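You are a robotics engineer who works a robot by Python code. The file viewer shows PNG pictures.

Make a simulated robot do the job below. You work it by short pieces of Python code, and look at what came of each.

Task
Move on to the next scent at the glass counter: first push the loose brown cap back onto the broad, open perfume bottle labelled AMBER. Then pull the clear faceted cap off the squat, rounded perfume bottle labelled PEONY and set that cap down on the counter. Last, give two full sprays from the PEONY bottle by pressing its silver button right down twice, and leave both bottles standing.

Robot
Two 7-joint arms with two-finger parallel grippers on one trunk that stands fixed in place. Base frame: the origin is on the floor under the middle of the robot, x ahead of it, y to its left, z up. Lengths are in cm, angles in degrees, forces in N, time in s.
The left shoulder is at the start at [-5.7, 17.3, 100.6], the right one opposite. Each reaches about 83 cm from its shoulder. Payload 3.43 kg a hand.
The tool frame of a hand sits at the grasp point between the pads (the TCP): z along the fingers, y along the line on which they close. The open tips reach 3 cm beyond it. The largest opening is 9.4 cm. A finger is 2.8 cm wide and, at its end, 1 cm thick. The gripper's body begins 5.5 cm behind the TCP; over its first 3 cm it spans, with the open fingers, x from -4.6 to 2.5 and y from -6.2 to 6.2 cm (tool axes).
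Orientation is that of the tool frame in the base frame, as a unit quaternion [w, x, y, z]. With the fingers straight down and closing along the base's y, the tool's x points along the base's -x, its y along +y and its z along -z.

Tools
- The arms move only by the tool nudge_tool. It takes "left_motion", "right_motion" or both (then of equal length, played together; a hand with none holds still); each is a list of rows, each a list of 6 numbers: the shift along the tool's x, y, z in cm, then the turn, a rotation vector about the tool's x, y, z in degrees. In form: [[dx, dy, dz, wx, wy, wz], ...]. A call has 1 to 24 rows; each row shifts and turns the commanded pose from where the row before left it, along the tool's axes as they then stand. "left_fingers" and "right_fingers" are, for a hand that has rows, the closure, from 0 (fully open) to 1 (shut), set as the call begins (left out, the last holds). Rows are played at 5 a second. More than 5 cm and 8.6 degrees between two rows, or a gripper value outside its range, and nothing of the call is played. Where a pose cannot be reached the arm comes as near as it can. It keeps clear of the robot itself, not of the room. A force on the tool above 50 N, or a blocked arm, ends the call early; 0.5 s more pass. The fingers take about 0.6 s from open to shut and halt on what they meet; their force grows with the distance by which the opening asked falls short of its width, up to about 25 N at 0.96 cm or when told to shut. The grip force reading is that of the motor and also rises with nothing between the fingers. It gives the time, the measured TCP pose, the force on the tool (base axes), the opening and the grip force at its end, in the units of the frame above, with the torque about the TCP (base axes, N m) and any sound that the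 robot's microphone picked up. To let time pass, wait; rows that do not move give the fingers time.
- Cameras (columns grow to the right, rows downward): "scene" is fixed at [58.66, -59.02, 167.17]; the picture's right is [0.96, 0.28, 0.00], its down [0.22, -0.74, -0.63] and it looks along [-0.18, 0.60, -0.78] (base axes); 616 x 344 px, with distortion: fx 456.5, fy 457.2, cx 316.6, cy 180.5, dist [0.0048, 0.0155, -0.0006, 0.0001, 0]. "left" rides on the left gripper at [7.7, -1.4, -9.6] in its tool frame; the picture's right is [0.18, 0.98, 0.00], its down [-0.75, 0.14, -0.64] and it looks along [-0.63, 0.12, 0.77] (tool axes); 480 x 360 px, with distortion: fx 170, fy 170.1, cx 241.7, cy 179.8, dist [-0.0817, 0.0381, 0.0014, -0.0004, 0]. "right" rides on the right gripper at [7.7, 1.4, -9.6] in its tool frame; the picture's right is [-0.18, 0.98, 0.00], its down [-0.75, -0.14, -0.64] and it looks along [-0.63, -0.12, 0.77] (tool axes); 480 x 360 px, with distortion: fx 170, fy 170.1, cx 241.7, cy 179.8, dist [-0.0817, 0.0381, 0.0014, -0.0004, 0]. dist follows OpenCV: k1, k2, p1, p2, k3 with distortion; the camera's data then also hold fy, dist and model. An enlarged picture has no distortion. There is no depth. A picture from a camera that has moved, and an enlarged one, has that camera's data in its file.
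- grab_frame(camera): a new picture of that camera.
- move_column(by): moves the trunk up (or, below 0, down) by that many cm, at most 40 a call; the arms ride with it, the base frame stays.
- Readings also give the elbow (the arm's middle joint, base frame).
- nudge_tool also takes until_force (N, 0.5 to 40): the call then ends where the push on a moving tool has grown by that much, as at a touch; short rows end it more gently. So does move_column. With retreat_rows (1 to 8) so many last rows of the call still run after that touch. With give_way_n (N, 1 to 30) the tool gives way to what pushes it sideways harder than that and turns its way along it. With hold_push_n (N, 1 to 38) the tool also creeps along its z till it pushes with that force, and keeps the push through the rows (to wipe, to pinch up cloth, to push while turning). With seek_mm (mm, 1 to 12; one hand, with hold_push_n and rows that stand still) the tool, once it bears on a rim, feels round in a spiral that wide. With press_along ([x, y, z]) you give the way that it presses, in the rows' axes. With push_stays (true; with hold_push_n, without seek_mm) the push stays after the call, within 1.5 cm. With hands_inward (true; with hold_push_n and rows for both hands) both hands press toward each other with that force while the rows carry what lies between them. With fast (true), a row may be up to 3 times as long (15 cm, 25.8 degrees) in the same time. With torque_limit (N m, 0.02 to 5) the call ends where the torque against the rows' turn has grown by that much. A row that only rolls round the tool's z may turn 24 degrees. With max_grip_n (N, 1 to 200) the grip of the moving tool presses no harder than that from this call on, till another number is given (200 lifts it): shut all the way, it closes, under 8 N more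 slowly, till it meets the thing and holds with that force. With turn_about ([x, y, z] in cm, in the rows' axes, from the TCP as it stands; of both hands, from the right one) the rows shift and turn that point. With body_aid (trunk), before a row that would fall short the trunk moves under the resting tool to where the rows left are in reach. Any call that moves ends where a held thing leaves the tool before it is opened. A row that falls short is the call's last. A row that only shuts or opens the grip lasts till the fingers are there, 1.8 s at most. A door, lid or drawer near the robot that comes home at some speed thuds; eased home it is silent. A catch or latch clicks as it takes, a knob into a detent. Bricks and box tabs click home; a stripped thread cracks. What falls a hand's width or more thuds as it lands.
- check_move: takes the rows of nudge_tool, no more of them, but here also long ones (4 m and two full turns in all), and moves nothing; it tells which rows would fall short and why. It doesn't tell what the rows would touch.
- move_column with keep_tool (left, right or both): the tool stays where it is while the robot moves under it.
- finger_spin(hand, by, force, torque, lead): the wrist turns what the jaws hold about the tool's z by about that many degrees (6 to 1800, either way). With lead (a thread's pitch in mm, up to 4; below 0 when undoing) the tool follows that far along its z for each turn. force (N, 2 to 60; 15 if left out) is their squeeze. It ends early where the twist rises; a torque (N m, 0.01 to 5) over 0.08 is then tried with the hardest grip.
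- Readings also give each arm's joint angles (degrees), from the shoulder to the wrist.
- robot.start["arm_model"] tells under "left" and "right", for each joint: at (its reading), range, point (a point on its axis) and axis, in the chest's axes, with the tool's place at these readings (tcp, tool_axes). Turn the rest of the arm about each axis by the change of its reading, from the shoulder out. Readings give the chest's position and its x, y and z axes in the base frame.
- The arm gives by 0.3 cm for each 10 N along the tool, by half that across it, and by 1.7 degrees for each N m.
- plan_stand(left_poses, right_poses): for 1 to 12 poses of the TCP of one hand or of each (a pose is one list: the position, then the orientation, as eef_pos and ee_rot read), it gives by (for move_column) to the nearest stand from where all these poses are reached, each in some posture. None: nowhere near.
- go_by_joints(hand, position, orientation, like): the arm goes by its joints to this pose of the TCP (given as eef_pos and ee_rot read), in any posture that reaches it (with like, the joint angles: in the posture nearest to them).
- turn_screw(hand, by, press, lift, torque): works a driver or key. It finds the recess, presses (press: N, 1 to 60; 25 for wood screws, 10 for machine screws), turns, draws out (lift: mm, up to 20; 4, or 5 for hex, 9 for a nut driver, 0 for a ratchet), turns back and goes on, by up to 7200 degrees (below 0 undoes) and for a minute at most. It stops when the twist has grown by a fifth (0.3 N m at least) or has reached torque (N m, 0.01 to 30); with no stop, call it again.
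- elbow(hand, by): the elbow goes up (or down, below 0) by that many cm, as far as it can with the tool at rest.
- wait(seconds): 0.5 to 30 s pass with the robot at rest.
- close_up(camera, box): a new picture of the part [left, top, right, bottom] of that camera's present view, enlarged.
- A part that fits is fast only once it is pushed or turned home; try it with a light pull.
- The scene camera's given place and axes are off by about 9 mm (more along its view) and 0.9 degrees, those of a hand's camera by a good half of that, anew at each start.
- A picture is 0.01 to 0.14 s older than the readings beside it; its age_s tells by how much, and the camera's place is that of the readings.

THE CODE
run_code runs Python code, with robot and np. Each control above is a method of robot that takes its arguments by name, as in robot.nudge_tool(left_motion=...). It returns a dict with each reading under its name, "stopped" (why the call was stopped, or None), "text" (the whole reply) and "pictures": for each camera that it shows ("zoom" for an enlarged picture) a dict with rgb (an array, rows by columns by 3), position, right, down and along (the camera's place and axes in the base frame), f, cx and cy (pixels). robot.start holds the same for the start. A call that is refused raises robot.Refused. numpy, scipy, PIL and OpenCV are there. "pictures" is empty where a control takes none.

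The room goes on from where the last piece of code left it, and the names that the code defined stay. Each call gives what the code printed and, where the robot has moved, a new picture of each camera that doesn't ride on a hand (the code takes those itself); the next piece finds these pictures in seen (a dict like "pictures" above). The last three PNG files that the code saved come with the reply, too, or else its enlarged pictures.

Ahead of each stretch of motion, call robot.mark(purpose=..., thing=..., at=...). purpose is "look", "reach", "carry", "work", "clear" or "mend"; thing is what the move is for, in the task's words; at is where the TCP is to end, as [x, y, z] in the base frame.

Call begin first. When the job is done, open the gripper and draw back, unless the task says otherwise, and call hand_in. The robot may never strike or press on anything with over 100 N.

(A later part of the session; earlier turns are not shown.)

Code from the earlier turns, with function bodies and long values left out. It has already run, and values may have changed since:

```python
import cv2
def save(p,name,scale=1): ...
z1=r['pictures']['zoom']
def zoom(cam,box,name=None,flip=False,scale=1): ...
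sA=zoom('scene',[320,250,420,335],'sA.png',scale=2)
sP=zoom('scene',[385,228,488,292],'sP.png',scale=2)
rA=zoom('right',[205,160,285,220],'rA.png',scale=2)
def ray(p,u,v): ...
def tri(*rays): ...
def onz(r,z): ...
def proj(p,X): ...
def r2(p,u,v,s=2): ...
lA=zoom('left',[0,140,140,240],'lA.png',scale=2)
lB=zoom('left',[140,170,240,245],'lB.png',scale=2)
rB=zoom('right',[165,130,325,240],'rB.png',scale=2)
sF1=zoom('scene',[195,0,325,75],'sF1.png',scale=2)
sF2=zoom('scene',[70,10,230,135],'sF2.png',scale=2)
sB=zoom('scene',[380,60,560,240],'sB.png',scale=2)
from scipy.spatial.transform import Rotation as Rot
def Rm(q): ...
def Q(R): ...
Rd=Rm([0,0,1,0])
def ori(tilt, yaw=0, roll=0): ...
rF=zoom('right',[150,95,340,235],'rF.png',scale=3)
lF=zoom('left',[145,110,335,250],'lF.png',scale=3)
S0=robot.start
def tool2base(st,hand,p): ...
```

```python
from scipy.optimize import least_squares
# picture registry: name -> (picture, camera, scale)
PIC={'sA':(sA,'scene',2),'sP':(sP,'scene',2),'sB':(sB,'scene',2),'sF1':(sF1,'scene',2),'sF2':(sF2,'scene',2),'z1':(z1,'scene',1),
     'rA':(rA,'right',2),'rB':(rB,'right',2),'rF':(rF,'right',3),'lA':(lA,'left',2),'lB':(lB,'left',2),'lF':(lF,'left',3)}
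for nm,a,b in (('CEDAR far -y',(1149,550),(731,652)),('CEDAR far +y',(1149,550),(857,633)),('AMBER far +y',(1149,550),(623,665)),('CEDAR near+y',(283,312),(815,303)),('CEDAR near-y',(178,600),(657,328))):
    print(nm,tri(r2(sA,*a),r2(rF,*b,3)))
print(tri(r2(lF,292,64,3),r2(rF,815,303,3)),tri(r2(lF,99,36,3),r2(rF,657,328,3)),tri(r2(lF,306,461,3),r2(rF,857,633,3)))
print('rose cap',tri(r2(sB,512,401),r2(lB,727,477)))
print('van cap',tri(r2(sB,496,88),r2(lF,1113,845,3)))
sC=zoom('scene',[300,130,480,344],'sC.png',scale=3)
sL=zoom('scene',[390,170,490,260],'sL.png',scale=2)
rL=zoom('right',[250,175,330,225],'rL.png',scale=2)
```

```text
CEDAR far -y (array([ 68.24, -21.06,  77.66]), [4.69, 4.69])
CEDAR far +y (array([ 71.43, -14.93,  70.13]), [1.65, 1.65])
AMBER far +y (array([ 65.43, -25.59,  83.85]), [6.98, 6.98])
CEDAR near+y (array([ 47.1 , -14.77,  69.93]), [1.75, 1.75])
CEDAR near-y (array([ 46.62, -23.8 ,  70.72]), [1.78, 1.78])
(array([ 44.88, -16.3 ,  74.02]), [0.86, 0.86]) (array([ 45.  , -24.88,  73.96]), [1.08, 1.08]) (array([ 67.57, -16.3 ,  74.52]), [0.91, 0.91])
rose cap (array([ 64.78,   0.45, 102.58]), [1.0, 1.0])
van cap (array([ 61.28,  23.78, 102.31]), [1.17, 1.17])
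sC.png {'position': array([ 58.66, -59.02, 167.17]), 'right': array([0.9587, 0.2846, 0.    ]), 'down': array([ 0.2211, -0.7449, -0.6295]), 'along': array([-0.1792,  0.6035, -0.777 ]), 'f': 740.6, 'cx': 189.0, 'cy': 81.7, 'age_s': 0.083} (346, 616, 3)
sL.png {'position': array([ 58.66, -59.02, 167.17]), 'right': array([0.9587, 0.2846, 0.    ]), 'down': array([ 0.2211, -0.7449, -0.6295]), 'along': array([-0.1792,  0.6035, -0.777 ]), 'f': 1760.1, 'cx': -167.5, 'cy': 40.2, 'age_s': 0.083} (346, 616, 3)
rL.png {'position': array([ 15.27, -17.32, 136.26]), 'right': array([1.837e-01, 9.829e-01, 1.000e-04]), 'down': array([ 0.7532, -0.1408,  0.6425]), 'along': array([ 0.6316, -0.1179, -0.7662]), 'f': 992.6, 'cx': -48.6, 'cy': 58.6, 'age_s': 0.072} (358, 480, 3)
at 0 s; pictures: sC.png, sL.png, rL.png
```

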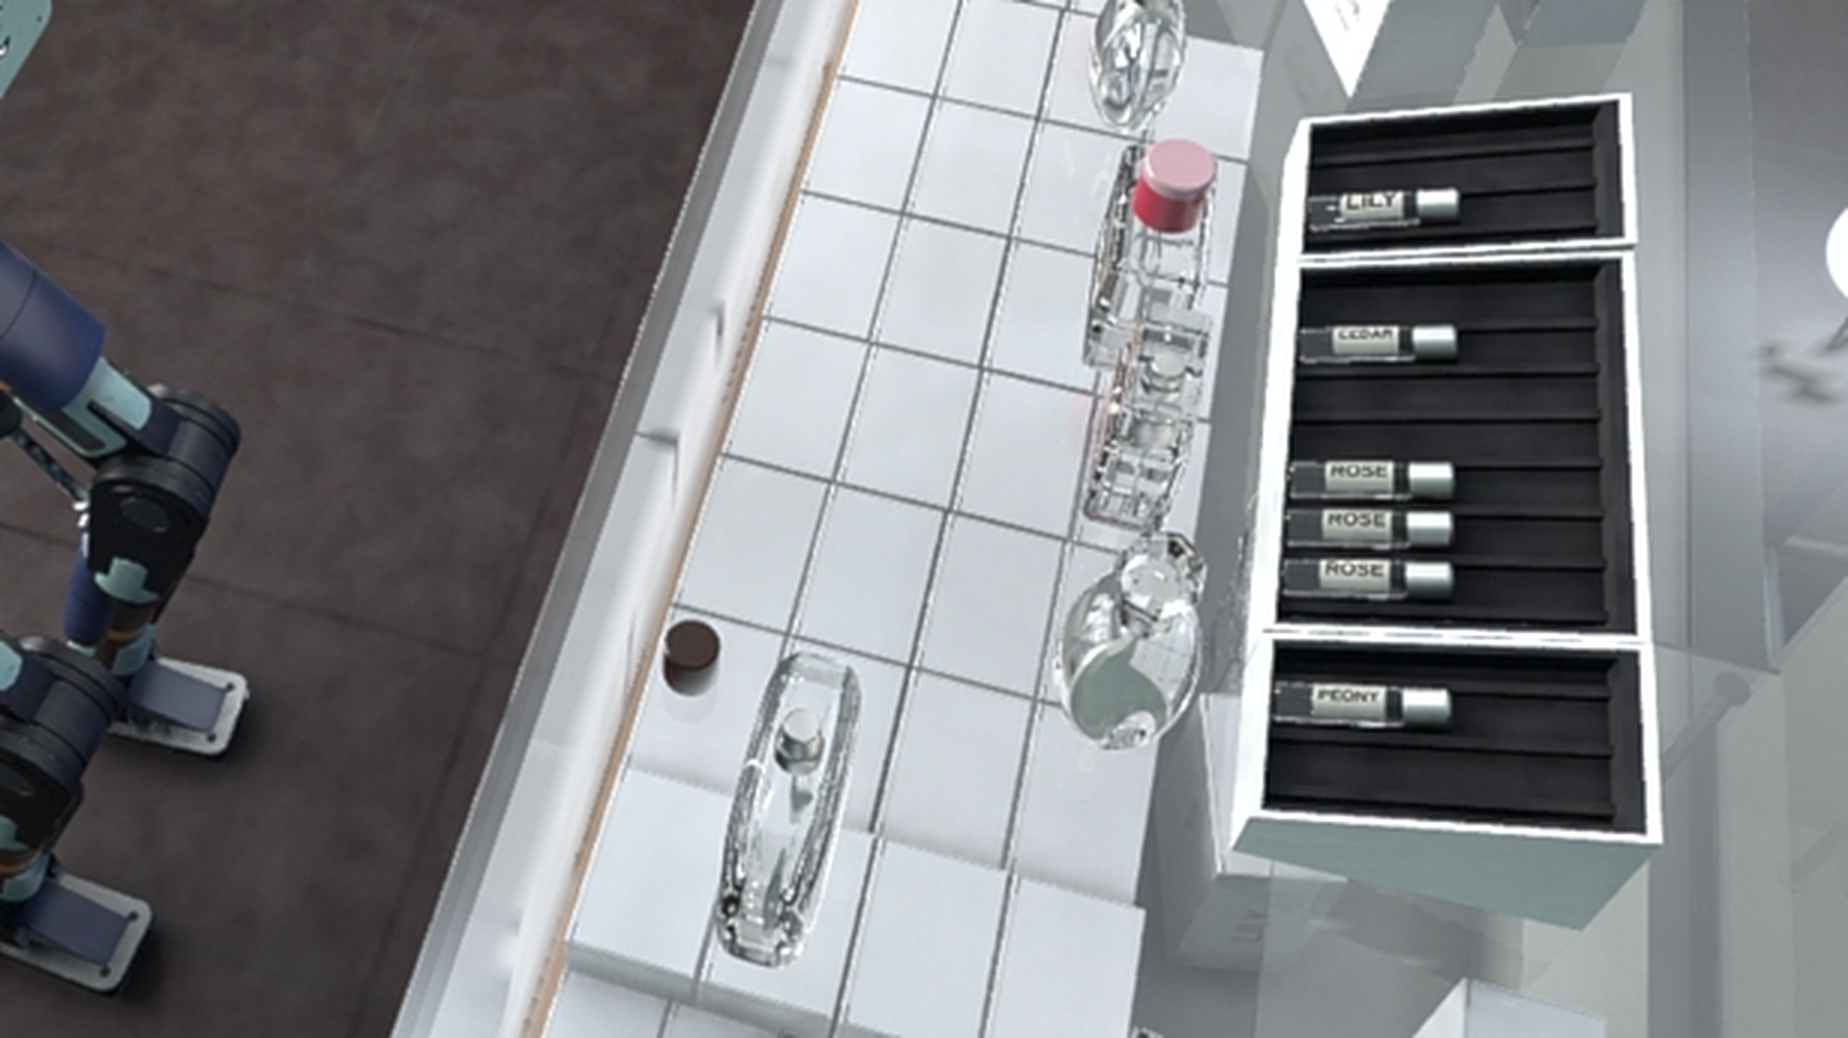

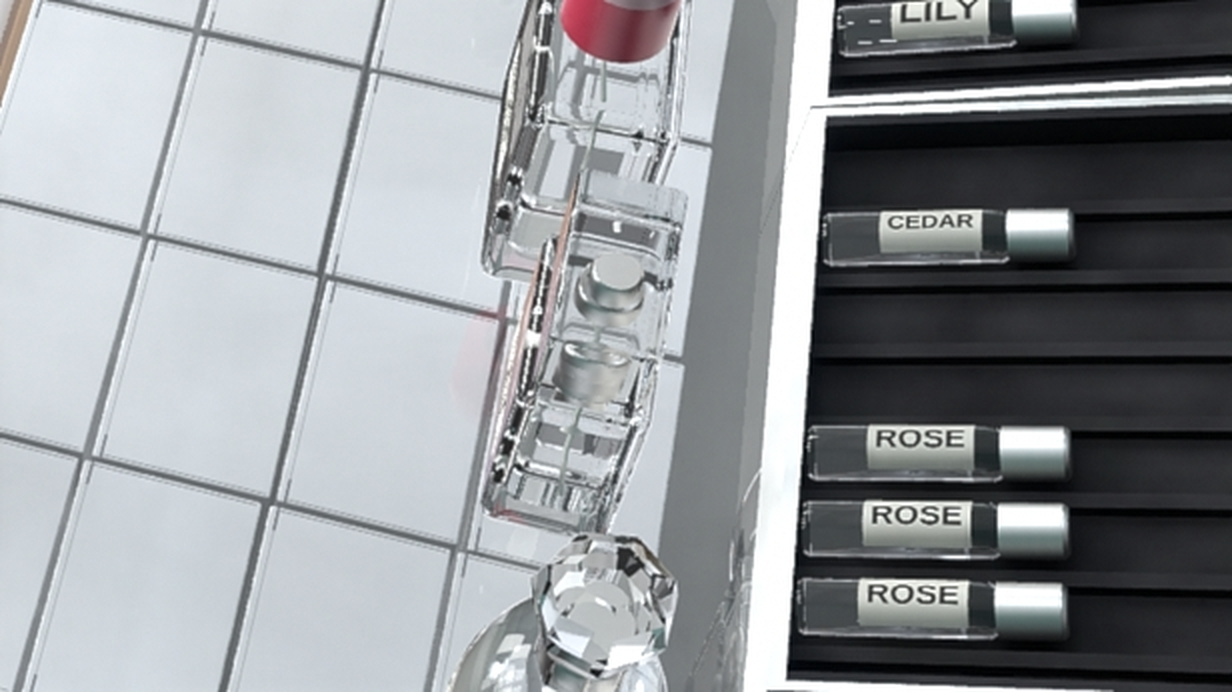

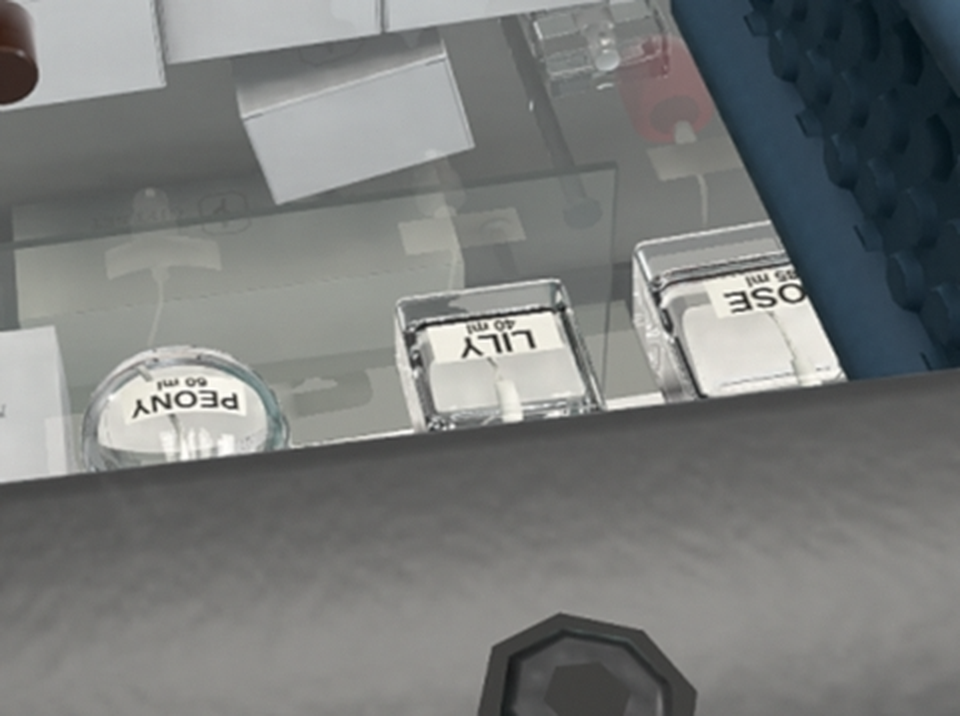

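```python
PIC.update({'sC':(sC,'scene',3),'sL':(sL,'scene',2),'rL':(rL,'right',2)})
FEAT={
'captop':[('sA',390,104),('rA',539,194)],
'ambbtn':[('sA',573,239),('rA',352,568)],
'c1':[('sA',1149,550),('rF',857,633),('lF',306,461)],
'c2':[('sA',283,312),('rF',815,303),('lF',292,68)],
'c3':[('sA',178,600),('rF',657,328),('lF',99,36)],
'c4':[('sC',790,636),('rF',986,361),('lF',477,205)],
'c5':[('sC',672,606),('rF',981,264),('lF',486,95)],
'c6':[('sC',1073,545),('rF',1137,505),('lF',627,412)],
'c7':[('sC',765,318),('rF',1329,205),('lF',844,158)],
'c8':[('sC',803,193),('lF',1017,187)],
'c9':[('sC',905,216),('lF',984,283)],
'c10':[('sC',937,98),('lF',1140,310)],
'rosecap':[('sB',512,401),('lB',727,477)],
'vancap':[('sB',496,88),('lF',1115,843)],
'lily1':[('rL',564,347),('lB',570,287)],
'lily2':[('rL',433,362),('lB',450,277)],
'amblab':[('rA',278,372),('lA',750,207)],
}
# finger tip corners: (pic, state, hand, sx, sy, u, v)
TIPS=[('sF1',S0,'left',1,1,659,277),('sF1',S0,'left',-1,1,792,295),('sF1',S0,'left',-1,-1,608,600),
('sF2',S0,'right',1,1,738,366),('sF2',S0,'right',-1,1,830,383),('sF2',S0,'right',-1,-1,652,627),
('rF',S0,'right',1,1,1139,209),('rF',S0,'right',1,-1,218,372),('rF',S0,'right',-1,1,1127,442),('rF',S0,'right',-1,-1,314,572),
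('lF',S0,'left',1,1,1147,342),('lF',S0,'left',1,-1,251,197),('lF',S0,'left',-1,1,1063,530),('lF',S0,'left',-1,-1,268,418)]
CAMS=['scene','left','right']
def corr(p,c):
    B=np.array([p['right'],p['down'],p['along']],float).T
    B2=B@Rot.from_rotvec(c[3:6],degrees=True).as_matrix()
    q=dict(p); q['position']=np.array(p['position'],float)+B@c[:3]; q['right'],q['down'],q['along']=B2.T
    return q
def BA(verbose=True):
    names=list(FEAT)
    X0=[tri(*[r2(PIC[n][0],u,v,PIC[n][2]) for n,u,v in FEAT[k]])[0] for k in names]
    x0=np.r_[np.zeros(18),[1.35,4.8,2.7],np.ravel(X0)]
    sig=np.r_[[.6,.6,1.0,.6,.6,.6],[.35]*6,[.35]*6]
    def res(x,det=False):
        C={c:x[6*i:6*i+6] for i,c in enumerate(CAMS)}; h=x[18:21]; X=x[21:].reshape(-1,3)
        P={n:corr(p,C[c]) for n,(p,c,s) in PIC.items()}
        out=list(x[:18]/sig)+list((h-[1.4,4.7,3])/[.2,.3,.5]); D=[]
        def e(n,Xp,u,v,sg):
            s=PIC[n][2]; d=((proj(P[n],Xp)+.5)*s-.5-[u,v]); D.append((n,u,v,d.round(1))); return list(d/sg)
        for k,Xk in zip(names,X):
            for n,u,v in FEAT[k]:
                f=PIC[n][0]['f']*PIC[n][2]; dist=np.linalg.norm(Xk-P[n]['position'])
                out+=e(n,Xk,u,v,np.hypot(2,f*(0.15 if k[0]=='c' and k[1].isdigit() else 0.03)/dist))
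        for n,st,hd,sx,sy,u,v in TIPS:
            out+=e(n,tool2base(st,hd,[h[0]*sx,(h[1]-4.7+st[hd+'_gripper_width']/2)*sy,h[2]]),u,v,4)
        return D if det else np.array(out)
    s=least_squares(res,x0,loss='soft_l1')
    x=s.x; cov=np.linalg.inv(s.jac.T@s.jac); sd=np.sqrt(np.diag(cov))
    C={c:x[6*i:6*i+6] for i,c in enumerate(CAMS)}
    if verbose:
        print('cost',s.cost)
        for i,c in enumerate(CAMS): print(c,C[c].round(2),sd[6*i:6*i+6].round(2))
        print('tip',x[18:21].round(2),sd[18:21].round(2))
        for i,k in enumerate(names): print(k,x[21+3*i:24+3*i].round(2),sd[21+3*i:24+3*i].round(2))
        print([d for d in res(x,True) if np.abs(d[3]).max()>4])
    return C,{k:x[21+3*i:24+3*i] for i,k in enumerate(names)}
CAL,PT=BA()
```

```text
cost 14.164318680243714
scene [ 0.3   0.33 -1.03 -0.59 -0.95  0.24] [0.42 0.41 0.45 0.25 0.31 0.23]
left [ 0.46  0.    0.28 -0.16  0.54  0.58] [0.11 0.23 0.29 0.3  0.39 0.19]
right [ 0.26  0.89  0.7  -0.53  0.13  0.17] [0.07 0.24 0.29 0.32 0.22 0.18]
tip [1.38 4.87 2.38] [0.02 0.05 0.36]
captop [ 51.01 -20.87  93.91] [0.2  0.17 0.49]
ambbtn [ 56.02 -26.9  101.92] [0.21 0.16 0.47]
c1 [ 71.23 -16.05  71.26] [0.43 0.33 0.81]
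c2 [ 47.23 -15.95  71.  ] [0.31 0.27 0.73]
c3 [ 46.96 -24.78  71.45] [0.31 0.26 0.72]
c4 [52.83 -6.74 70.68] [0.33 0.33 0.77]
c5 [46.91 -6.7  70.58] [0.31 0.31 0.76]
c6 [65.27  2.71 69.81] [0.4  0.42 0.83]
c7 [47.02 11.67 70.63] [0.31 0.46 0.83]
c8 [46.97 21.06 70.42] [0.32 0.58 0.91]
c9 [52.83 21.2  70.17] [0.35 0.6  0.91]
c10 [52.85 30.42 70.31] [0.36 0.74 0.97]
rosecap [ 64.71   0.67 101.53] [0.22 0.24 0.48]
vancap [ 60.81  23.89 101.68] [0.22 0.36 0.49]
lily1 [64.17 -5.51 94.77] [0.42 0.24 0.6 ]
lily2 [63.98 -9.5  94.98] [0.44 0.22 0.6 ]
amblab [ 54.28 -28.81  96.  ] [0.37 0.18 0.62]
[]
at 0 s; pictures: none, as the robot has not moved
```

```python
def cr(n,u,v):
    p,c,s=PIC[n]; return r2(corr(p,CAL[c]),u,v,s)
def cp(n,X):
    p,c,s=PIC[n]; return ((proj(corr(p,CAL[c]),X)+.5)*s-.5)
print('cap bottom',tri(cr('sA',386,150),cr('rA',537,143)))
print('peony body',tri(cr('sP',565,412),cr('rA',727,562)))
zc=91.5
print('edge',[onz(cr('rF',*uv),zc) for uv in((310,545),(700,484),(1127,416))],[onz(cr('lF',*uv),zc) for uv in((260,232),(1130,366))])
for z in (99,100,101): print('peony cap',onz(cr('sP',638,225),z))
print('lily base',onz(cr('sL',482,513),zc),onz(cr('sL',605,535),zc),onz(cr('lB',452,212),zc),onz(cr('lB',602,228),zc),onz(cr('rL',397,298),zc),onz(cr('rL',560,279),zc))
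print('lily btn',tri(cr('sL',615,272),cr('lB',481,417)))
print('lily cap corner',tri(cr('sL',686,192),cr('lB',556,457)))
print('tray +y front top',tri(cr('sC',1300,120),cr('lF',757,820)),'bottom',tri(cr('sC',1286,160),cr('lF',758,761)))
print('tray -y front',onz(cr('sC',1232,850),zc),onz(cr('sC',1582,930),zc))
print('vial',tri(cr('sC',1450,706),cr('lB',243,518)))
print('amber',onz(cr('sA',500,645),zc+1),onz(cr('sA',605,122),zc+6.5),onz(cr('rA',215,305),zc),onz(cr('rA',500,262),zc))
print('cedar',onz(cr('rA',88,583),zc),onz(cr('rA',272,588),zc))
print('ocean',onz(cr('lA',470,298),zc),onz(cr('lA',612,315),zc))
print('vetiver',onz(cr('lA',262,222),zc),onz(cr('lA',445,278),zc))
print('rose',onz(cr('lB',664,217),zc),onz(cr('lB',850,232),zc))
```

```text
cap bottom (array([ 50.98, -20.84,  91.7 ]), [0.02, 0.02])
peony body (array([ 66.46, -17.3 ,  94.52]), [0.04, 0.04])
edge [array([ 44.7 , -39.65,  91.5 ]), array([ 44.8 , -22.17,  91.5 ]), array([44.84, -4.43, 91.5 ])] [array([ 44.85, -11.82,  91.5 ]), array([44.7 , 20.74, 91.5 ])]
peony cap [ 66.64 -16.32  99.  ]
peony cap [ 66.53 -16.96 100.  ]
peony cap [ 66.42 -17.59 101.  ]
lily base [64.15 -9.77 91.5 ] [67.19 -9.54 91.5 ] [ 64.56 -10.28  91.5 ] [64.46 -4.96 91.5 ] [64.57 -9.94 91.5 ] [64.67 -4.8  91.5 ]
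lily btn (array([65.63, -7.51, 99.49]), [0.01, 0.01])
lily cap corner (array([66.89, -5.  , 99.86]), [0.01, 0.01])
tray +y front top (array([69.91, 10.84, 95.15]), [0.22, 0.22]) bottom (array([69.9 , 11.14, 91.79]), [0.06, 0.06])
tray -y front [ 71.37 -22.05  91.5 ] [ 83.38 -21.54  91.5 ]
vial (array([ 77.18, -17.14,  96.62]), [0.04, 0.04])
amber [ 56.19 -31.45  92.5 ] [ 55.85 -22.17  98.  ] [ 55.43 -31.3   91.5 ] [ 55.34 -22.59  91.5 ]
cedar [ 67.09 -38.85  91.5 ] [ 68.54 -32.74  91.5 ]
ocean [ 65.89 -46.4   91.5 ] [ 65.91 -40.55  91.5 ]
vetiver [ 62.69 -53.06  91.5 ] [ 64.79 -46.94  91.5 ]
rose [63.52 -2.78 91.5 ] [63.13  3.94 91.5 ]
at 0 s; pictures: none, as the robot has not moved
```

```python
ST=dict(S0)
CMD={h:(np.array(S0[h+'_eef_pos'],float),Rm(S0[h+'_ee_rot'])) for h in('left','right')}
def rows_from(p0,R0,poses):
    rows=[]
    for p,R in poses:
        p=np.array(p,float)
        rows.append([float(v) for v in np.r_[R0.T@(p-p0),Rot.from_matrix(R0.T@R).as_rotvec(degrees=True)]]); p0,R0=p,R
    return rows
def chk(hand,wps):
    rows=rows_from(*CMD[hand],[(w[:3],ori(*w[3:])) for w in wps])
    try: return robot.check_move(**{hand+'_motion':rows})['text']
    except robot.Refused as e: return 'REF '+str(e)
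for sg in (1,-1):
    print('RIGHT',sg,chk('right',[[30,-20,122,10,5,60*sg],[38,-21,116,22,12,120*sg],[45,-23,108,35,20,180*sg],[50,-21,95,35,20,180*sg],[50,-21,106,35,20,180*sg],[55,-27,106,35,20,180*sg],[55,-27,103,35,20,180*sg],[58,-22,108,50,30,180*sg],[65.5,-18,101.5,50,30,180*sg],[65.5,-18,105.5,50,30,180*sg]]))
    print('LEFT',sg,chk('left',[[35,1,118,20,-5,60*sg],[40,-2,112,45,-12,120*sg],[48,-8,102,75,-22,180*sg],[65,-16.7,95,75,-22,180*sg]]))
for t in (55,60,65,70,80,90):
    print(t,[robot.plan_stand(left_poses=[list(np.array([66.45,-17.3,94.7])-1.3*ori(t,y,180)[:,2])+Q(ori(t,y,180))])['text'] for y in (-10,-20,-30,-40)])
for t in (40,45,50,55,60,70):
    print('R',t,[robot.plan_stand(right_poses=[list(np.array([66.45,-17.3,104])-1.3*ori(t,y,180)[:,2])+Q(ori(t,y,180))])['text'] for y in (0,15,30,45)])
```

```text
RIGHT 1 every row is in reach
LEFT 1 every row is in reach
RIGHT -1 right hand would fall short: row 6, 7, 8, 9, 10 (row 6: joint 7 at its end (1 is at the shoulder); short by 2.5 cm and 0.0 degrees; another posture of the arm reaches the last pose; with body_aid the robot looks for a place from which the rows are in reach)
LEFT -1 every row is in reach
55 ['by: None', 'by: None', 'by: None', 'by: None']
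60 ['by: None', 'by: None', 'by: None', 'by: None']
65 ['by: None', 'by: None', 'by: None', 'by: None']
70 ['by: None', 'by: None', 'by: None', 'by: None']
80 ['by: None', 'by: 0.0', 'by: 0.0', 'by: None']
90 ['by: None', 'by: 0.0', 'by: 0.0', 'by: None']
R 40 ['by: None', 'by: None', 'by: None', 'by: None']
R 45 ['by: None', 'by: None', 'by: None', 'by: None']
R 50 ['by: 0.0', 'by: 0.0', 'by: None', 'by: None']
R 55 ['by: 0.0', 'by: 0.0', 'by: None', 'by: None']
R 60 ['by: 0.0', 'by: 0.0', 'by: 0.0', 'by: None']
R 70 ['by: 0.0', 'by: 0.0', 'by: 0.0', 'by: None']
at 0 s; pictures: scene
```

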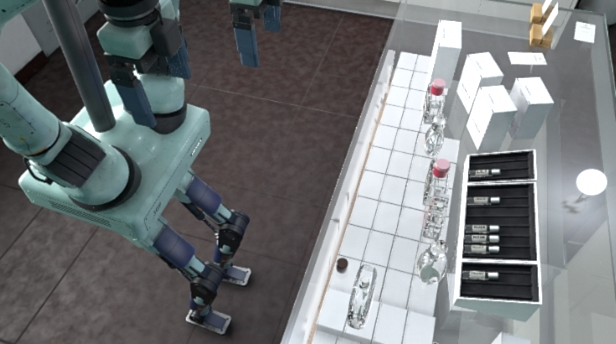

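```python
def ease(n,k=0.25):
    # trapezoid speed profile
    t=(np.arange(n)+.5)/n; v=np.minimum(1,np.minimum(t,1-t)/k+0.25) if k>0 else np.ones(n)
    return np.cumsum(v)/v.sum()
def path(wps,n,k=0.25):
    # Bezier through control points of [x,y,z,tilt,yaw,roll]
    W=np.array(wps,float); out=[]
    for s in ease(n,k):
        B=W.copy()
        while len(B)>1: B=B[:-1]*(1-s)+B[1:]*s
        out.append(B[0])
    return out
def mkrows(hand,ps): return rows_from(*CMD[hand],[(w[:3],ori(*w[3:])) for w in ps])
PAR={'right':np.r_[S0['right_eef_pos'],0,0,0],'left':np.r_[S0['left_eef_pos'],0,0,0]}
def show(r,hands=('right',)):
    print('t',r['clock'],'stopped',r['stopped'])
    for h in hands: print(h,r[h+'_eef_pos'],r[h+'_ee_rot'],'F',r[h+'_contact_force'],'M',r[h+'_moment'],'w',r[h+'_gripper_width'],'g',r[h+'_gripper_force'],r[h+'_joint angles'],'elbow',r[h+'_elbow'])
    print([l for l in r['text'].split('\n') if not l.startswith(('left_','right_','clock','chest axes'))])
def go(hand,ps,fingers=None,**kw):
    global ST
    a={hand+'_motion':mkrows(hand,ps)}
    if fingers is not None: a[hand+'_fingers']=fingers
    r=robot.nudge_tool(**a,**kw); ST=r
    PAR[hand]=np.array(ps[-1],float); CMD[hand]=(np.array(ps[-1][:3],float),ori(*ps[-1][3:]))
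    show(r,(hand,))
    print('err',(np.array(r[hand+'_eef_pos'])-CMD[hand][0]).round(2),Rot.from_matrix(Rm(r[hand+'_ee_rot'])@CMD[hand][1].T).as_rotvec(degrees=True).round(2))
    return r
for yaw in (0,8):
    hov=[47.3,-20.9,101.5,35,yaw,180]
    mid=(PAR['right']+hov)/2+[3,0,2,0,0,0]
    ps=path([PAR['right'],mid,hov],24,0.12)
    rows=np.array(mkrows('right',ps)); print(np.linalg.norm(rows[:,:3],axis=1).max(),np.linalg.norm(rows[:,3:],axis=1).max())
    print(yaw,chk('right',ps))
    for extra in (0,10,20,30):
        print(' ',extra,chk('right',ps[3::4]+[[50,-20.9,95,35,yaw,180+extra],[50,-21,106,35,yaw,180+extra],[55,-27,106,35,yaw,180+extra],[55,-27,102,35,yaw,180+extra]]))
```

```text
1.6241762957524413 8.190032411453382
0 every row is in reach
  0 every row is in reach
  10 every row is in reach
  20 every row is in reach
  30 every row is in reach
1.6241762957524413 7.896225941027035
8 every row is in reach
  0 every row is in reach
  10 every row is in reach
  20 every row is in reach
  30 every row is in reach
at 0 s; pictures: scene
```

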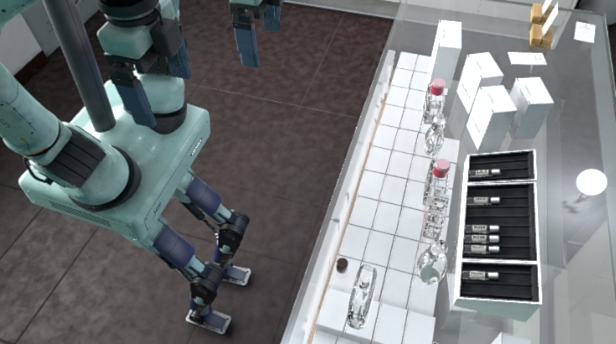

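```python
hov=[46.8,-20.9,101.5,35,0,180]
mid=(PAR['right']+hov)/2+[2,0,1,0,0,0]
ps=path([PAR['right'],mid,hov],24,0.12)
robot.mark(purpose='reach',thing='brown cap',at=[50.0,-20.9,95.2])
S1=go('right',ps,fingers=0.45)
R1=robot.grab_frame(camera='right')['pictures']['right']; save(R1,'R1.png',2)
print({k:v for k,v in R1.items() if k!='rgb'})
s1=zoom('scene',[260,200,420,330],'s1.png',scale=2)
```

```text
t 6.3 stopped None
right [46.83, -20.89, 101.61] [0.001, 0.954, -0.001, 0.299] F [0.1, 0.3, -0.5] M [-0.02, 0.0, 0.02] w 5.21 g 0.1 [-60.4, 20.0, -66.2, 101.8, 3.3, 25.6, 172.8] elbow [7.58, -19.04, 130.2]
["right joints allow a turn about the tool's z of: [50.0, -360.0]", 'trunk travel left (down, up): [-28.2, 5.3]', 'chest position: [-8.63, 0.0, 101.02]']
err [0.03 0.01 0.11] [-0.07  0.2  -0.14]
{'position': array([ 47.46, -22.48, 113.98]), 'right': array([-0.1556, -0.9824, -0.1028]), 'down': array([-0.9846,  0.1459,  0.0965]), 'along': array([-0.0798,  0.1163, -0.99  ]), 'f': 170.0, 'cx': 241.7, 'cy': 179.8, 'fy': 170.1, 'dist': array([-0.0817,  0.0381,  0.0014, -0.0004,  0.    ]), 'model': 'radial', 'age_s': 0.088}
s1.png {'position': array([ 58.66, -59.02, 167.17]), 'right': array([0.9587, 0.2846, 0.    ]), 'down': array([ 0.2211, -0.7449, -0.6295]), 'along': array([-0.1792,  0.6035, -0.777 ]), 'f': 1219.1, 'cx': 245.4, 'cy': -52.2, 'age_s': 0.099} (346, 616, 3)
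at 6 s; pictures: scene, R1.png, s1.png
```

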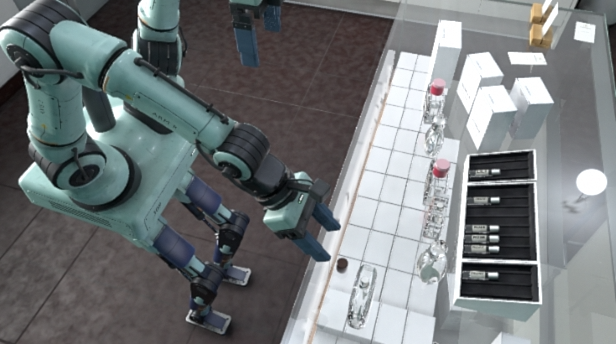

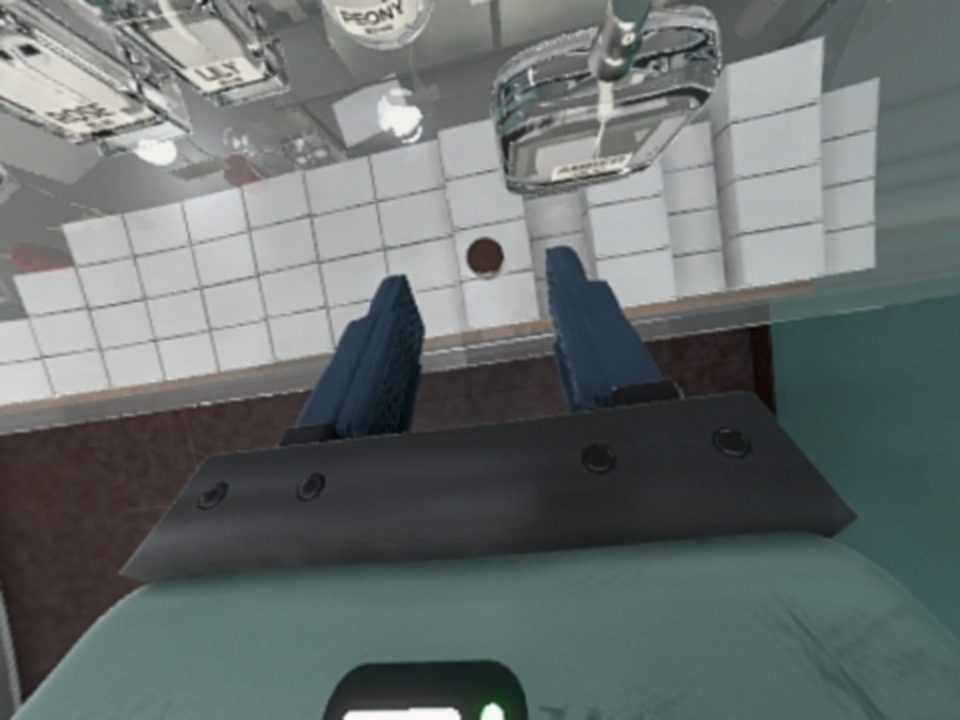

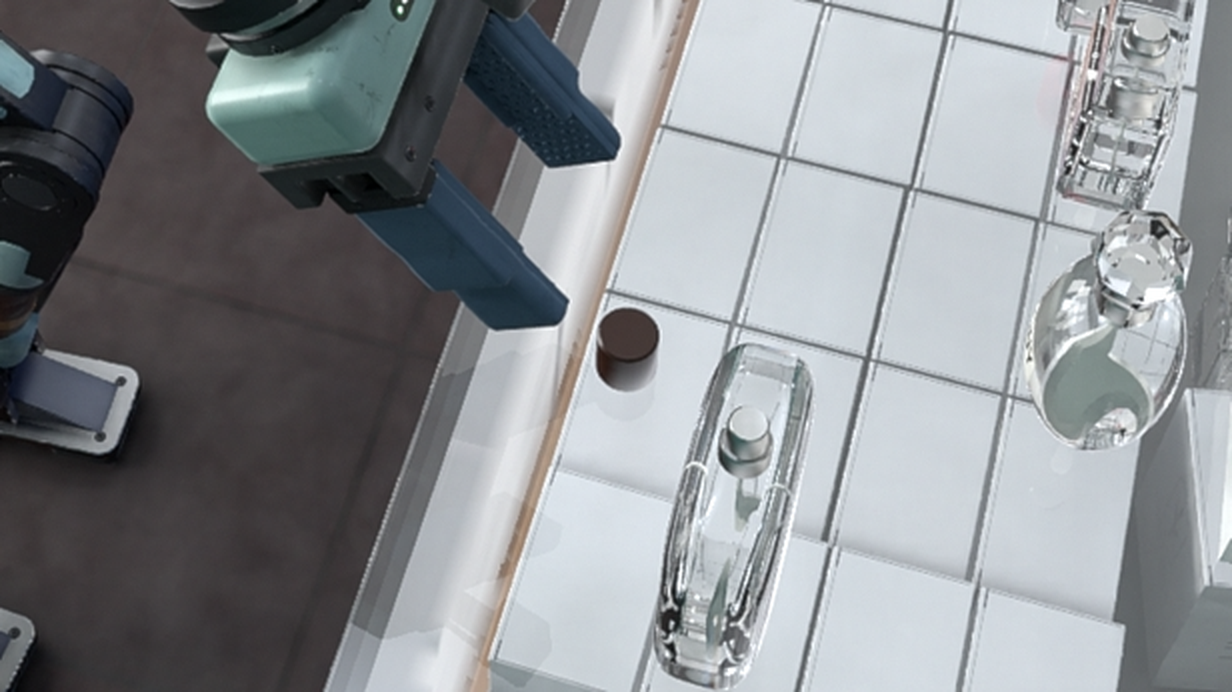

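```python
r1a=zoom('right',[180,90,300,180],'r1a.png',scale=3)
r1b=zoom('right',[150,0,370,130],'r1b.png',scale=3)
s1a=zoom('scene',[285,200,385,285],'s1a.png',scale=2)
PIC.update({'r1a':(r1a,'right',3),'r1b':(r1b,'right',3),'s1a':(s1a,'scene',2),'s1':(s1,'scene',2),'R1':(R1,'right',2)})
for k in PT: print(k,cp('r1a',PT[k]).round(0),cp('r1b',PT[k]).round(0))
```

```text
r1a.png {'position': array([ 47.46, -22.48, 113.98]), 'right': array([-0.1556, -0.9824, -0.1028]), 'down': array([-0.9846,  0.1459,  0.0965]), 'along': array([-0.0798,  0.1163, -0.99  ]), 'f': 656.2, 'cx': 246.7, 'cy': 357.4, 'age_s': 0.088} (358, 480, 3)
r1b.png {'position': array([ 47.46, -22.48, 113.98]), 'right': array([-0.1556, -0.9824, -0.1028]), 'down': array([-0.9846,  0.1459,  0.0965]), 'along': array([-0.0798,  0.1163, -0.99  ]), 'f': 354.2, 'cx': 199.4, 'cy': 428.0, 'age_s': 0.088} (358, 480, 3)
s1a.png {'position': array([ 58.66, -59.02, 167.17]), 'right': array([0.9587, 0.2846, 0.    ]), 'down': array([ 0.2211, -0.7449, -0.6295]), 'along': array([-0.1792,  0.6035, -0.777 ]), 'f': 1864.1, 'cx': 232.8, 'cy': -79.7, 'age_s': 0.099} (346, 616, 3)
captop [700. 425.] [577. 935.]
ambbtn [ 1520. -1149.] [1020.   85.]
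c1 [ 444. -291.] [439. 549.]
c2 [633. 877.] [ 541. 1179.]
c3 [1044.  823.] [ 763. 1150.]
c4 [187. 692.] [ 300. 1079.]
c5 [235. 957.] [ 326. 1222.]
c6 [-299.  213.] [ 38. 821.]
c7 [-513. 1074.] [ -78. 1285.]
c8 [-860. 1132.] [-265. 1317.]
c9 [-912.  892.] [-293. 1187.]
c10 [-1252.   951.] [-476. 1219.]
rosecap [-3043. -1360.] [-1444.   -28.]
vancap [-5146.     7.] [-2579.   710.]
lily1 [-1112.  -694.] [-401.  331.]
lily2 [-751. -798.] [-206.  275.]
amblab [1576. -231.] [1050.  581.]
at 6 s; pictures: r1a.png, r1b.png, s1a.png
```

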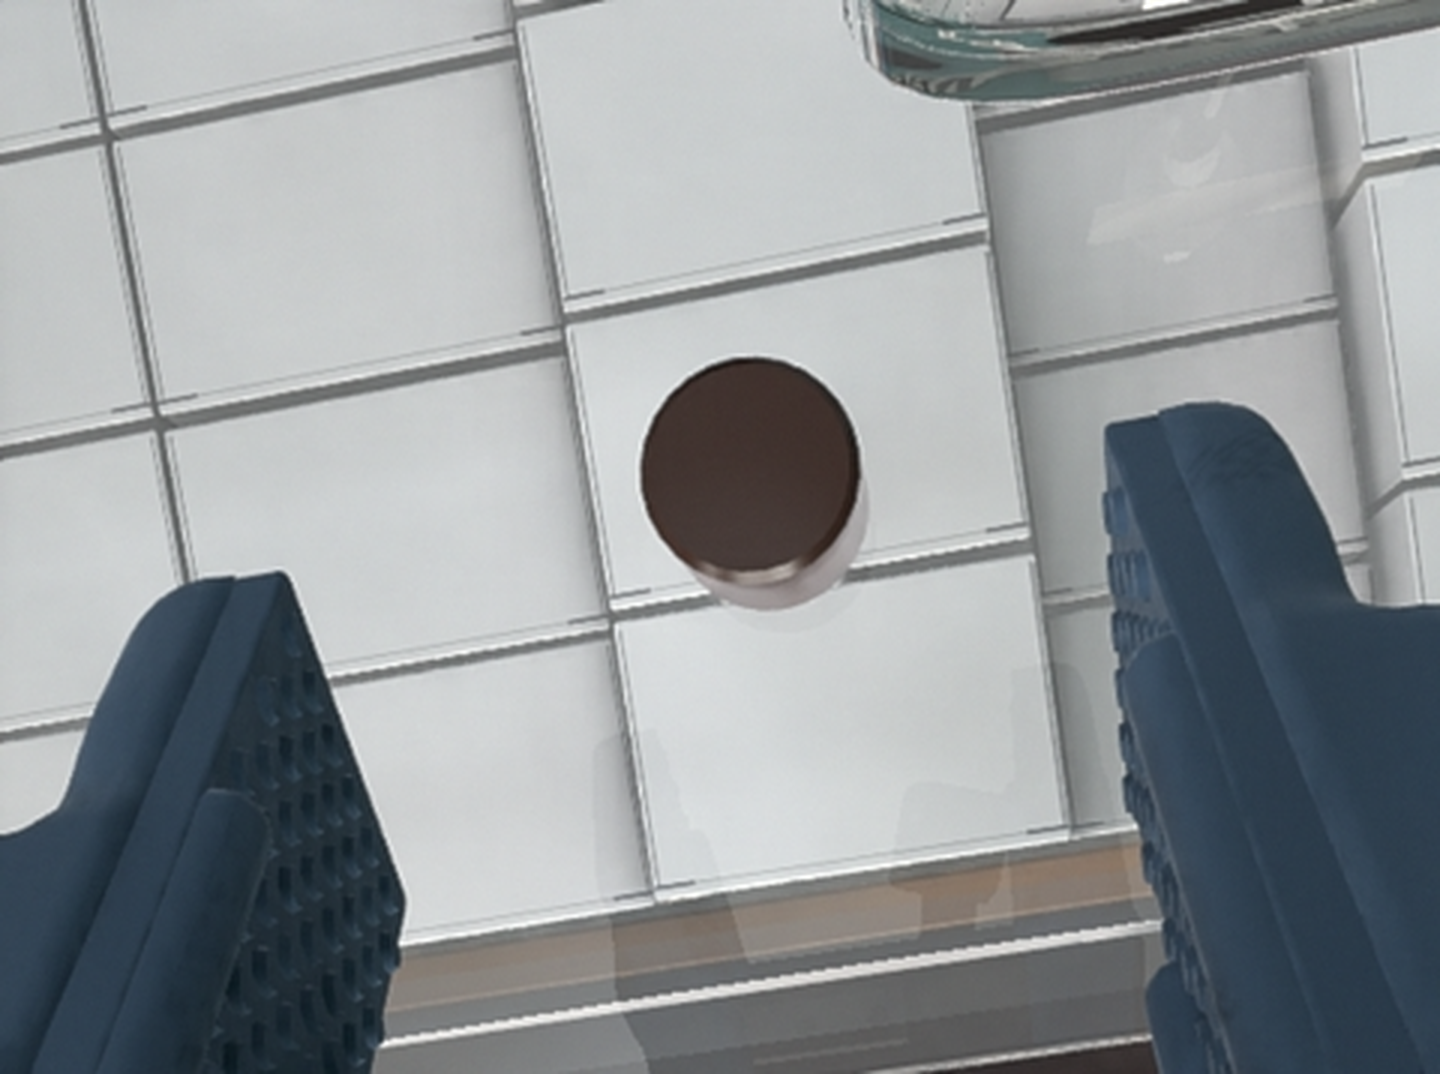

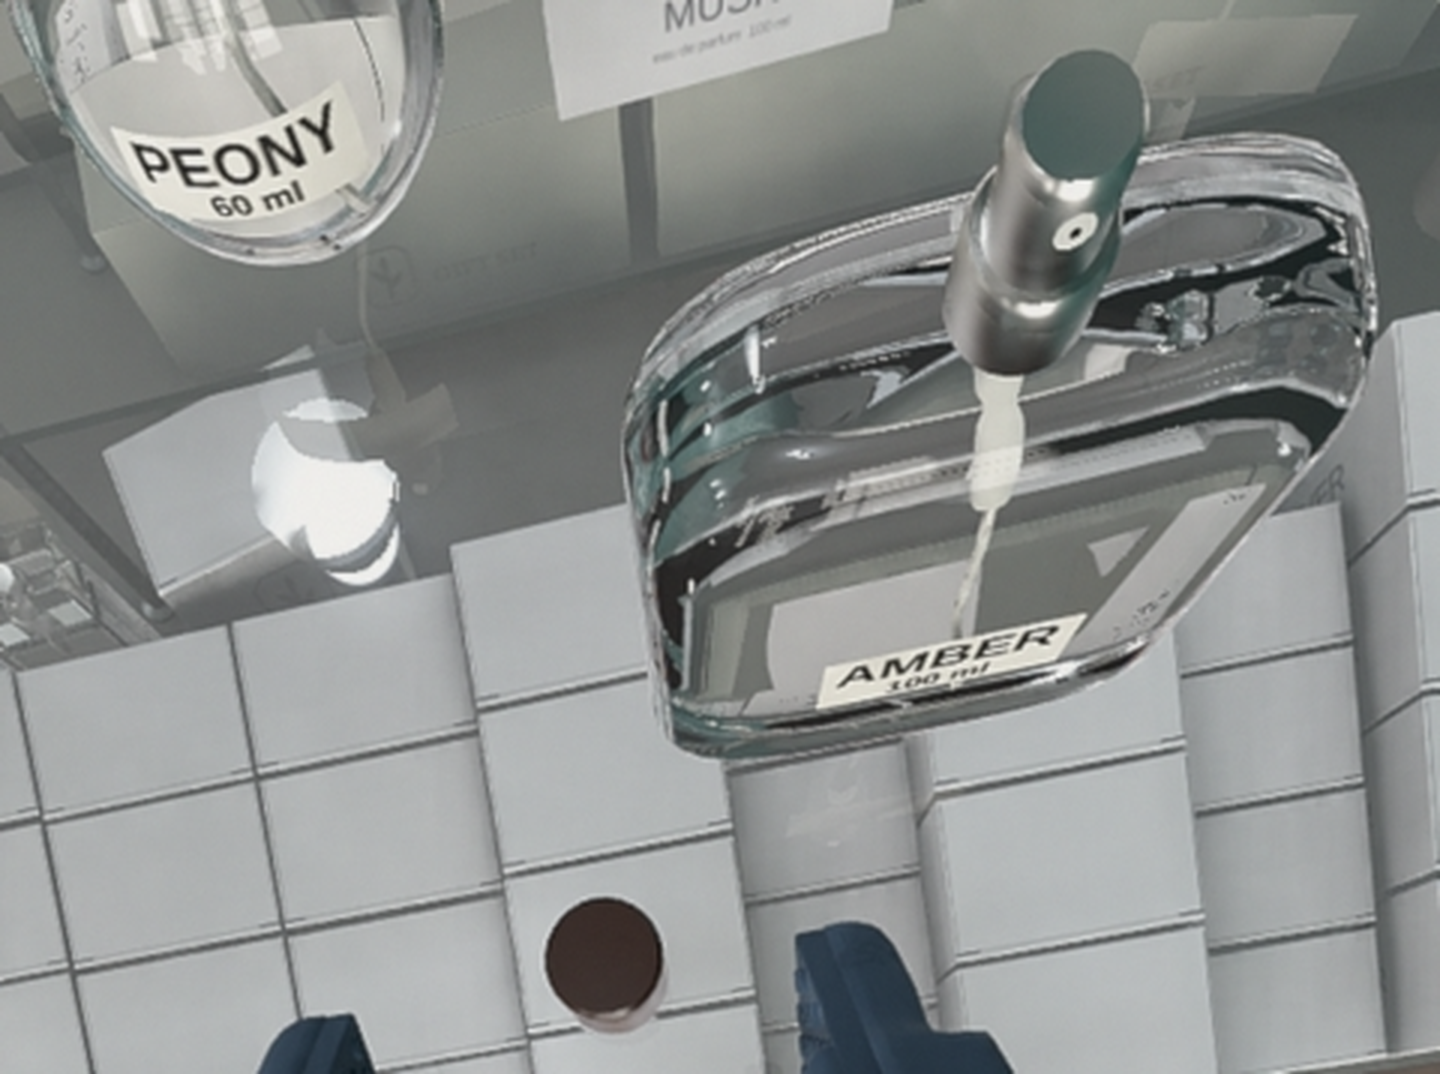

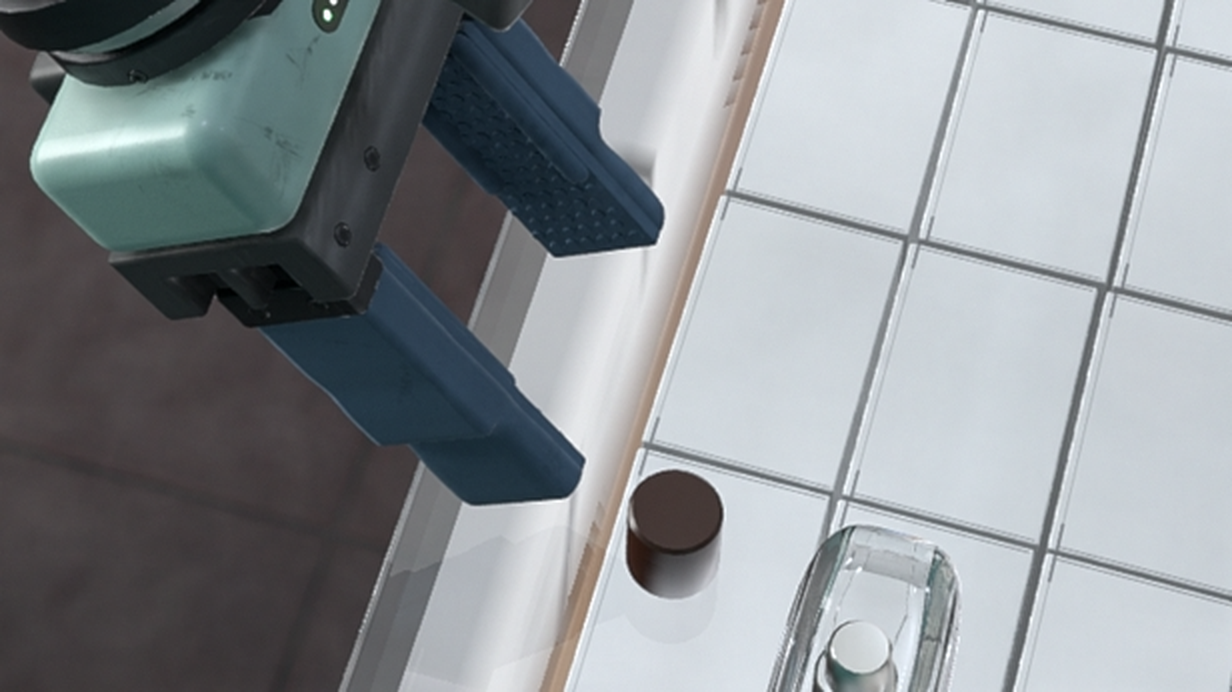

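```python
FEAT['captop']=[('sA',390,103),('rA',539,195),('r1a',749,467)]
FEAT['ambbtn'].append(('r1b',1083,114))
FEAT['c1'].append(('r1b',451,547)); FEAT['c2'].append(('r1a',657,902)); FEAT['c3'].append(('r1a',1069,840))
FEAT['c4'].append(('r1b',314,1100)) if False else None
FEAT['c11']=[('r1b',256,773),('sA',970,196),('lF',467,392)]
FEAT['c12']=[('r1a',157,420),('sA',757,139),('lF',473,299)]
FEAT['amblab'].append(('r1b',1087,613))
FEAT['ambnoz']=[('rA',347,544),('r1b',1075,232)]
FEAT['peolab1']=[('rA',667,547),('r1b',346,83)]
FEAT['peolab2']=[('rA',794,536),('r1b',111,127)]
TIPS+=[('s1a',S1,'right',1,-1,656,244),('s1a',S1,'right',-1,-1,554,257),('s1a',S1,'right',1,1,585,460),
('r1a',S1,'right',1,1,1104,424),('r1a',S1,'right',1,-1,286,571),('r1a',S1,'right',-1,-1,406,903)]
CAL,PT=BA()
print('cap bottom',tri(cr('sA',386,150),cr('rA',537,143),cr('r1a',771,511)))
```

```text
cost 61.82992496607139
scene [ 0.3   0.66 -0.37 -0.41 -1.05  0.4 ] [0.31 0.29 0.13 0.2  0.21 0.13]
left [ 0.63 -0.22  0.49 -0.38 -0.05  0.59] [0.05 0.14 0.18 0.14 0.14 0.17]
right [-0.06  0.57  0.44 -0.9   0.2   0.12] [0.06 0.14 0.21 0.11 0.1  0.18]
tip [1.38 4.84 2.64] [0.02 0.04 0.18]
captop [ 50.79 -21.05  94.24] [0.11 0.05 0.24]
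ambbtn [ 55.81 -27.11 102.29] [0.13 0.07 0.2 ]
c1 [ 70.72 -16.39  72.23] [0.24 0.12 0.43]
c2 [ 46.92 -16.2   71.78] [0.17 0.1  0.41]
c3 [ 46.7  -24.93  72.19] [0.15 0.1  0.4 ]
c4 [52.55 -7.1  71.43] [0.2  0.16 0.46]
c5 [46.7  -7.03 71.28] [0.19 0.13 0.45]
c6 [64.82  2.18 70.66] [0.25 0.2  0.47]
c7 [46.8  11.13 71.37] [0.2  0.23 0.52]
c8 [46.82 20.18 71.43] [0.21 0.31 0.59]
c9 [52.59 20.29 71.17] [0.24 0.32 0.58]
c10 [52.6  29.27 71.4 ] [0.26 0.4  0.63]
rosecap [ 64.43   0.31 101.69] [0.15 0.12 0.23]
vancap [ 60.57  23.28 101.81] [0.17 0.2  0.26]
lily1 [63.6  -5.81 95.34] [0.33 0.1  0.37]
lily2 [63.5  -9.75 95.48] [0.33 0.09 0.36]
amblab [ 53.98 -28.99  96.31] [0.16 0.09 0.3 ]
c11 [64.61 -7.22 71.48] [0.22 0.16 0.47]
c12 [58.52 -7.12 71.37] [0.19 0.16 0.48]
ambnoz [ 55.13 -27.1  101.91] [0.25 0.11 0.35]
peolab1 [ 64.2  -19.26  95.66] [0.4  0.1  0.45]
peolab2 [ 64.75 -15.34  95.43] [0.27 0.11 0.33]
[('sA', 283, 312, array([-5.6, -0.3])), ('r1a', 657, 902, array([-2.2, -9.4])), ('r1a', 157, 420, array([1.2, 4.7])), ('sF2', 652, 627, array([-3.6,  4.1])), ('rF', 1139, 209, array([10.5, 20.5])), ('rF', 218, 372, array([45.7, 13. ])), ('rF', 1127, 442, array([10. , 13.8])), ('rF', 314, 572, array([38.4,  5.2])), ('r1a', 1104, 424, array([-17.8,  -2.2])), ('r1a', 286, 571, array([-5.3, -3. ])), ('r1a', 406, 903, array([ -6. , -11.5]))]
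cap bottom (array([ 50.75, -21.04,  92.03]), [0.03, 0.01, 0.03])
at 6 s; pictures: none, as the robot has not moved
```

```python
MOUNT={'left':[7.7,-1.4,-9.6],'right':[7.7,1.4,-9.6]}
def tie(p,hand,st):
    q=dict(p); q['given']=p.get('given',p['position']); q['position']=tool2base(st,hand,MOUNT[hand]); return q
def reg(name,p,cam,s,st=None):
    PIC[name]=((p if cam=='scene' else tie(p,cam,st)),cam,s)
    if cam!='scene': print(name,'given-tied',(PIC[name][0]['given']-PIC[name][0]['position']).round(2))
for n,(p,c,s) in list(PIC.items()):
    if c!='scene': reg(n,p,c,s,S1 if n in('r1a','r1b','R1') else S0)
CAL,PT=BA()
print('cap bottom',tri(cr('sA',386,150),cr('rA',537,143),cr('r1a',771,511)))
```

```text
rA given-tied [-0.21 -0.08  0.23]
rB given-tied [-0.21 -0.08  0.23]
rF given-tied [-0.21 -0.08  0.23]
lA given-tied [-0.1  -0.27  0.26]
lB given-tied [-0.1  -0.27  0.26]
lF given-tied [-0.1  -0.27  0.26]
rL given-tied [-0.21 -0.08  0.23]
r1a given-tied [-0.21 -0.2   0.09]
r1b given-tied [-0.21 -0.2   0.09]
R1 given-tied [-0.21 -0.2   0.09]
cost 21.166433674636956
scene [ 0.11  0.46 -0.37 -0.59 -0.87  0.26] [0.28 0.27 0.12 0.19 0.19 0.12]
left [ 0.34 -0.26  0.39 -0.43  0.09  0.57] [0.04 0.13 0.16 0.13 0.1  0.16]
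right [ 0.13  0.58  0.79 -0.81  0.07  0.16] [0.02 0.13 0.18 0.09 0.06 0.15]
tip [1.37 4.81 2.75] [0.02 0.03 0.17]
captop [ 50.91 -20.95  94.01] [0.1  0.03 0.22]
ambbtn [ 55.86 -26.97 101.98] [0.12 0.05 0.18]
c1 [ 70.97 -16.28  71.81] [0.22 0.11 0.39]
c2 [ 47.13 -16.11  71.43] [0.16 0.09 0.39]
c3 [ 46.9  -24.84  71.83] [0.14 0.09 0.37]
c4 [52.76 -7.01 71.09] [0.2  0.14 0.42]
c5 [46.9  -6.96 70.95] [0.18 0.13 0.43]
c6 [65.06  2.28 70.29] [0.25 0.17 0.44]
c7 [47.02 11.18 71.04] [0.19 0.2  0.48]
c8 [47.   20.4  70.96] [0.21 0.29 0.55]
c9 [52.79 20.53 70.71] [0.23 0.29 0.54]
c10 [52.81 29.56 70.91] [0.25 0.37 0.59]
rosecap [ 64.51   0.42 101.52] [0.13 0.1  0.21]
vancap [ 60.65  23.41 101.63] [0.16 0.18 0.25]
lily1 [63.98 -5.74 94.84] [0.33 0.08 0.35]
lily2 [63.78 -9.7  95.05] [0.34 0.07 0.34]
amblab [ 54.02 -28.78  96.16] [0.15 0.08 0.28]
c11 [64.85 -7.08 71.09] [0.21 0.15 0.44]
c12 [58.74 -6.99 70.99] [0.18 0.15 0.45]
ambnoz [ 55.07 -26.89 101.76] [0.23 0.1  0.33]
peolab1 [ 64.36 -19.18  95.26] [0.43 0.08 0.47]
peolab2 [ 64.89 -15.27  95.07] [0.26 0.09 0.31]
[('sA', 283, 312, array([-4.3, -1.2])), ('r1a', 657, 902, array([-0.2, -8.8])), ('r1a', 157, 420, array([1.4, 4.9])), ('lF', 473, 299, array([0.6, 4.2])), ('rF', 218, 372, array([ 5.6, -2.5])), ('rF', 314, 572, array([ 6. , -2.2]))]
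cap bottom (array([ 50.88, -20.94,  91.79]), [0.0, 0.03, 0.02])
at 6 s; pictures: none, as the robot has not moved
```

```python
g=[50.05,-20.95,95.25,35,0,180]
robot.mark(purpose='reach',thing='brown cap',at=g[:3])
S2=go('right',path([PAR['right'],g],7))
r2a=zoom('right',[180,90,300,180],'r2a.png',scale=3); reg('r2a',r2a,'right',3,S2)
s2a=zoom('scene',[295,235,398,293],'s2a.png',scale=2); reg('s2a',s2a,'scene',2)
print(cp('r2a',PT['captop']))
```

```text
t 8.1 stopped None
right [49.97, -20.85, 95.38] [0.001, 0.954, 0.0, 0.299] F [0.9, -0.9, -0.4] M [0.0, 0.02, 0.02] w 5.21 g 0.1 [-45.7, 29.7, -57.0, 99.3, 24.5, 19.4, 154.9] elbow [12.81, -16.65, 127.23]
["right joints allow a turn about the tool's z of: [50.0, -360.0]", 'trunk travel left (down, up): [-28.2, 5.3]', 'chest position: [-8.64, 0.0, 101.02]']
err [-0.08  0.1   0.13] [-0.11  0.2  -0.03]
r2a.png {'position': array([ 50.72, -22.53, 107.75]), 'right': array([-0.1536, -0.9827, -0.1035]), 'down': array([-0.9849,  0.1438,  0.0961]), 'along': array([-0.0796,  0.1167, -0.99  ]), 'f': 656.2, 'cx': 246.7, 'cy': 357.4, 'age_s': 0.085} (358, 480, 3)
r2a given-tied [-0.09 -0.3   0.09]
s2a.png {'position': array([ 58.66, -59.02, 167.17]), 'right': array([0.9587, 0.2846, 0.    ]), 'down': array([ 0.2211, -0.7449, -0.6295]), 'along': array([-0.1792,  0.6035, -0.777 ]), 'f': 2730.3, 'cx': 128.9, 'cy': -325.6, 'age_s': 0.096} (346, 616, 3)
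[741.08655338 768.73595814]
at 8 s; pictures: scene, r2a.png, s2a.png
```

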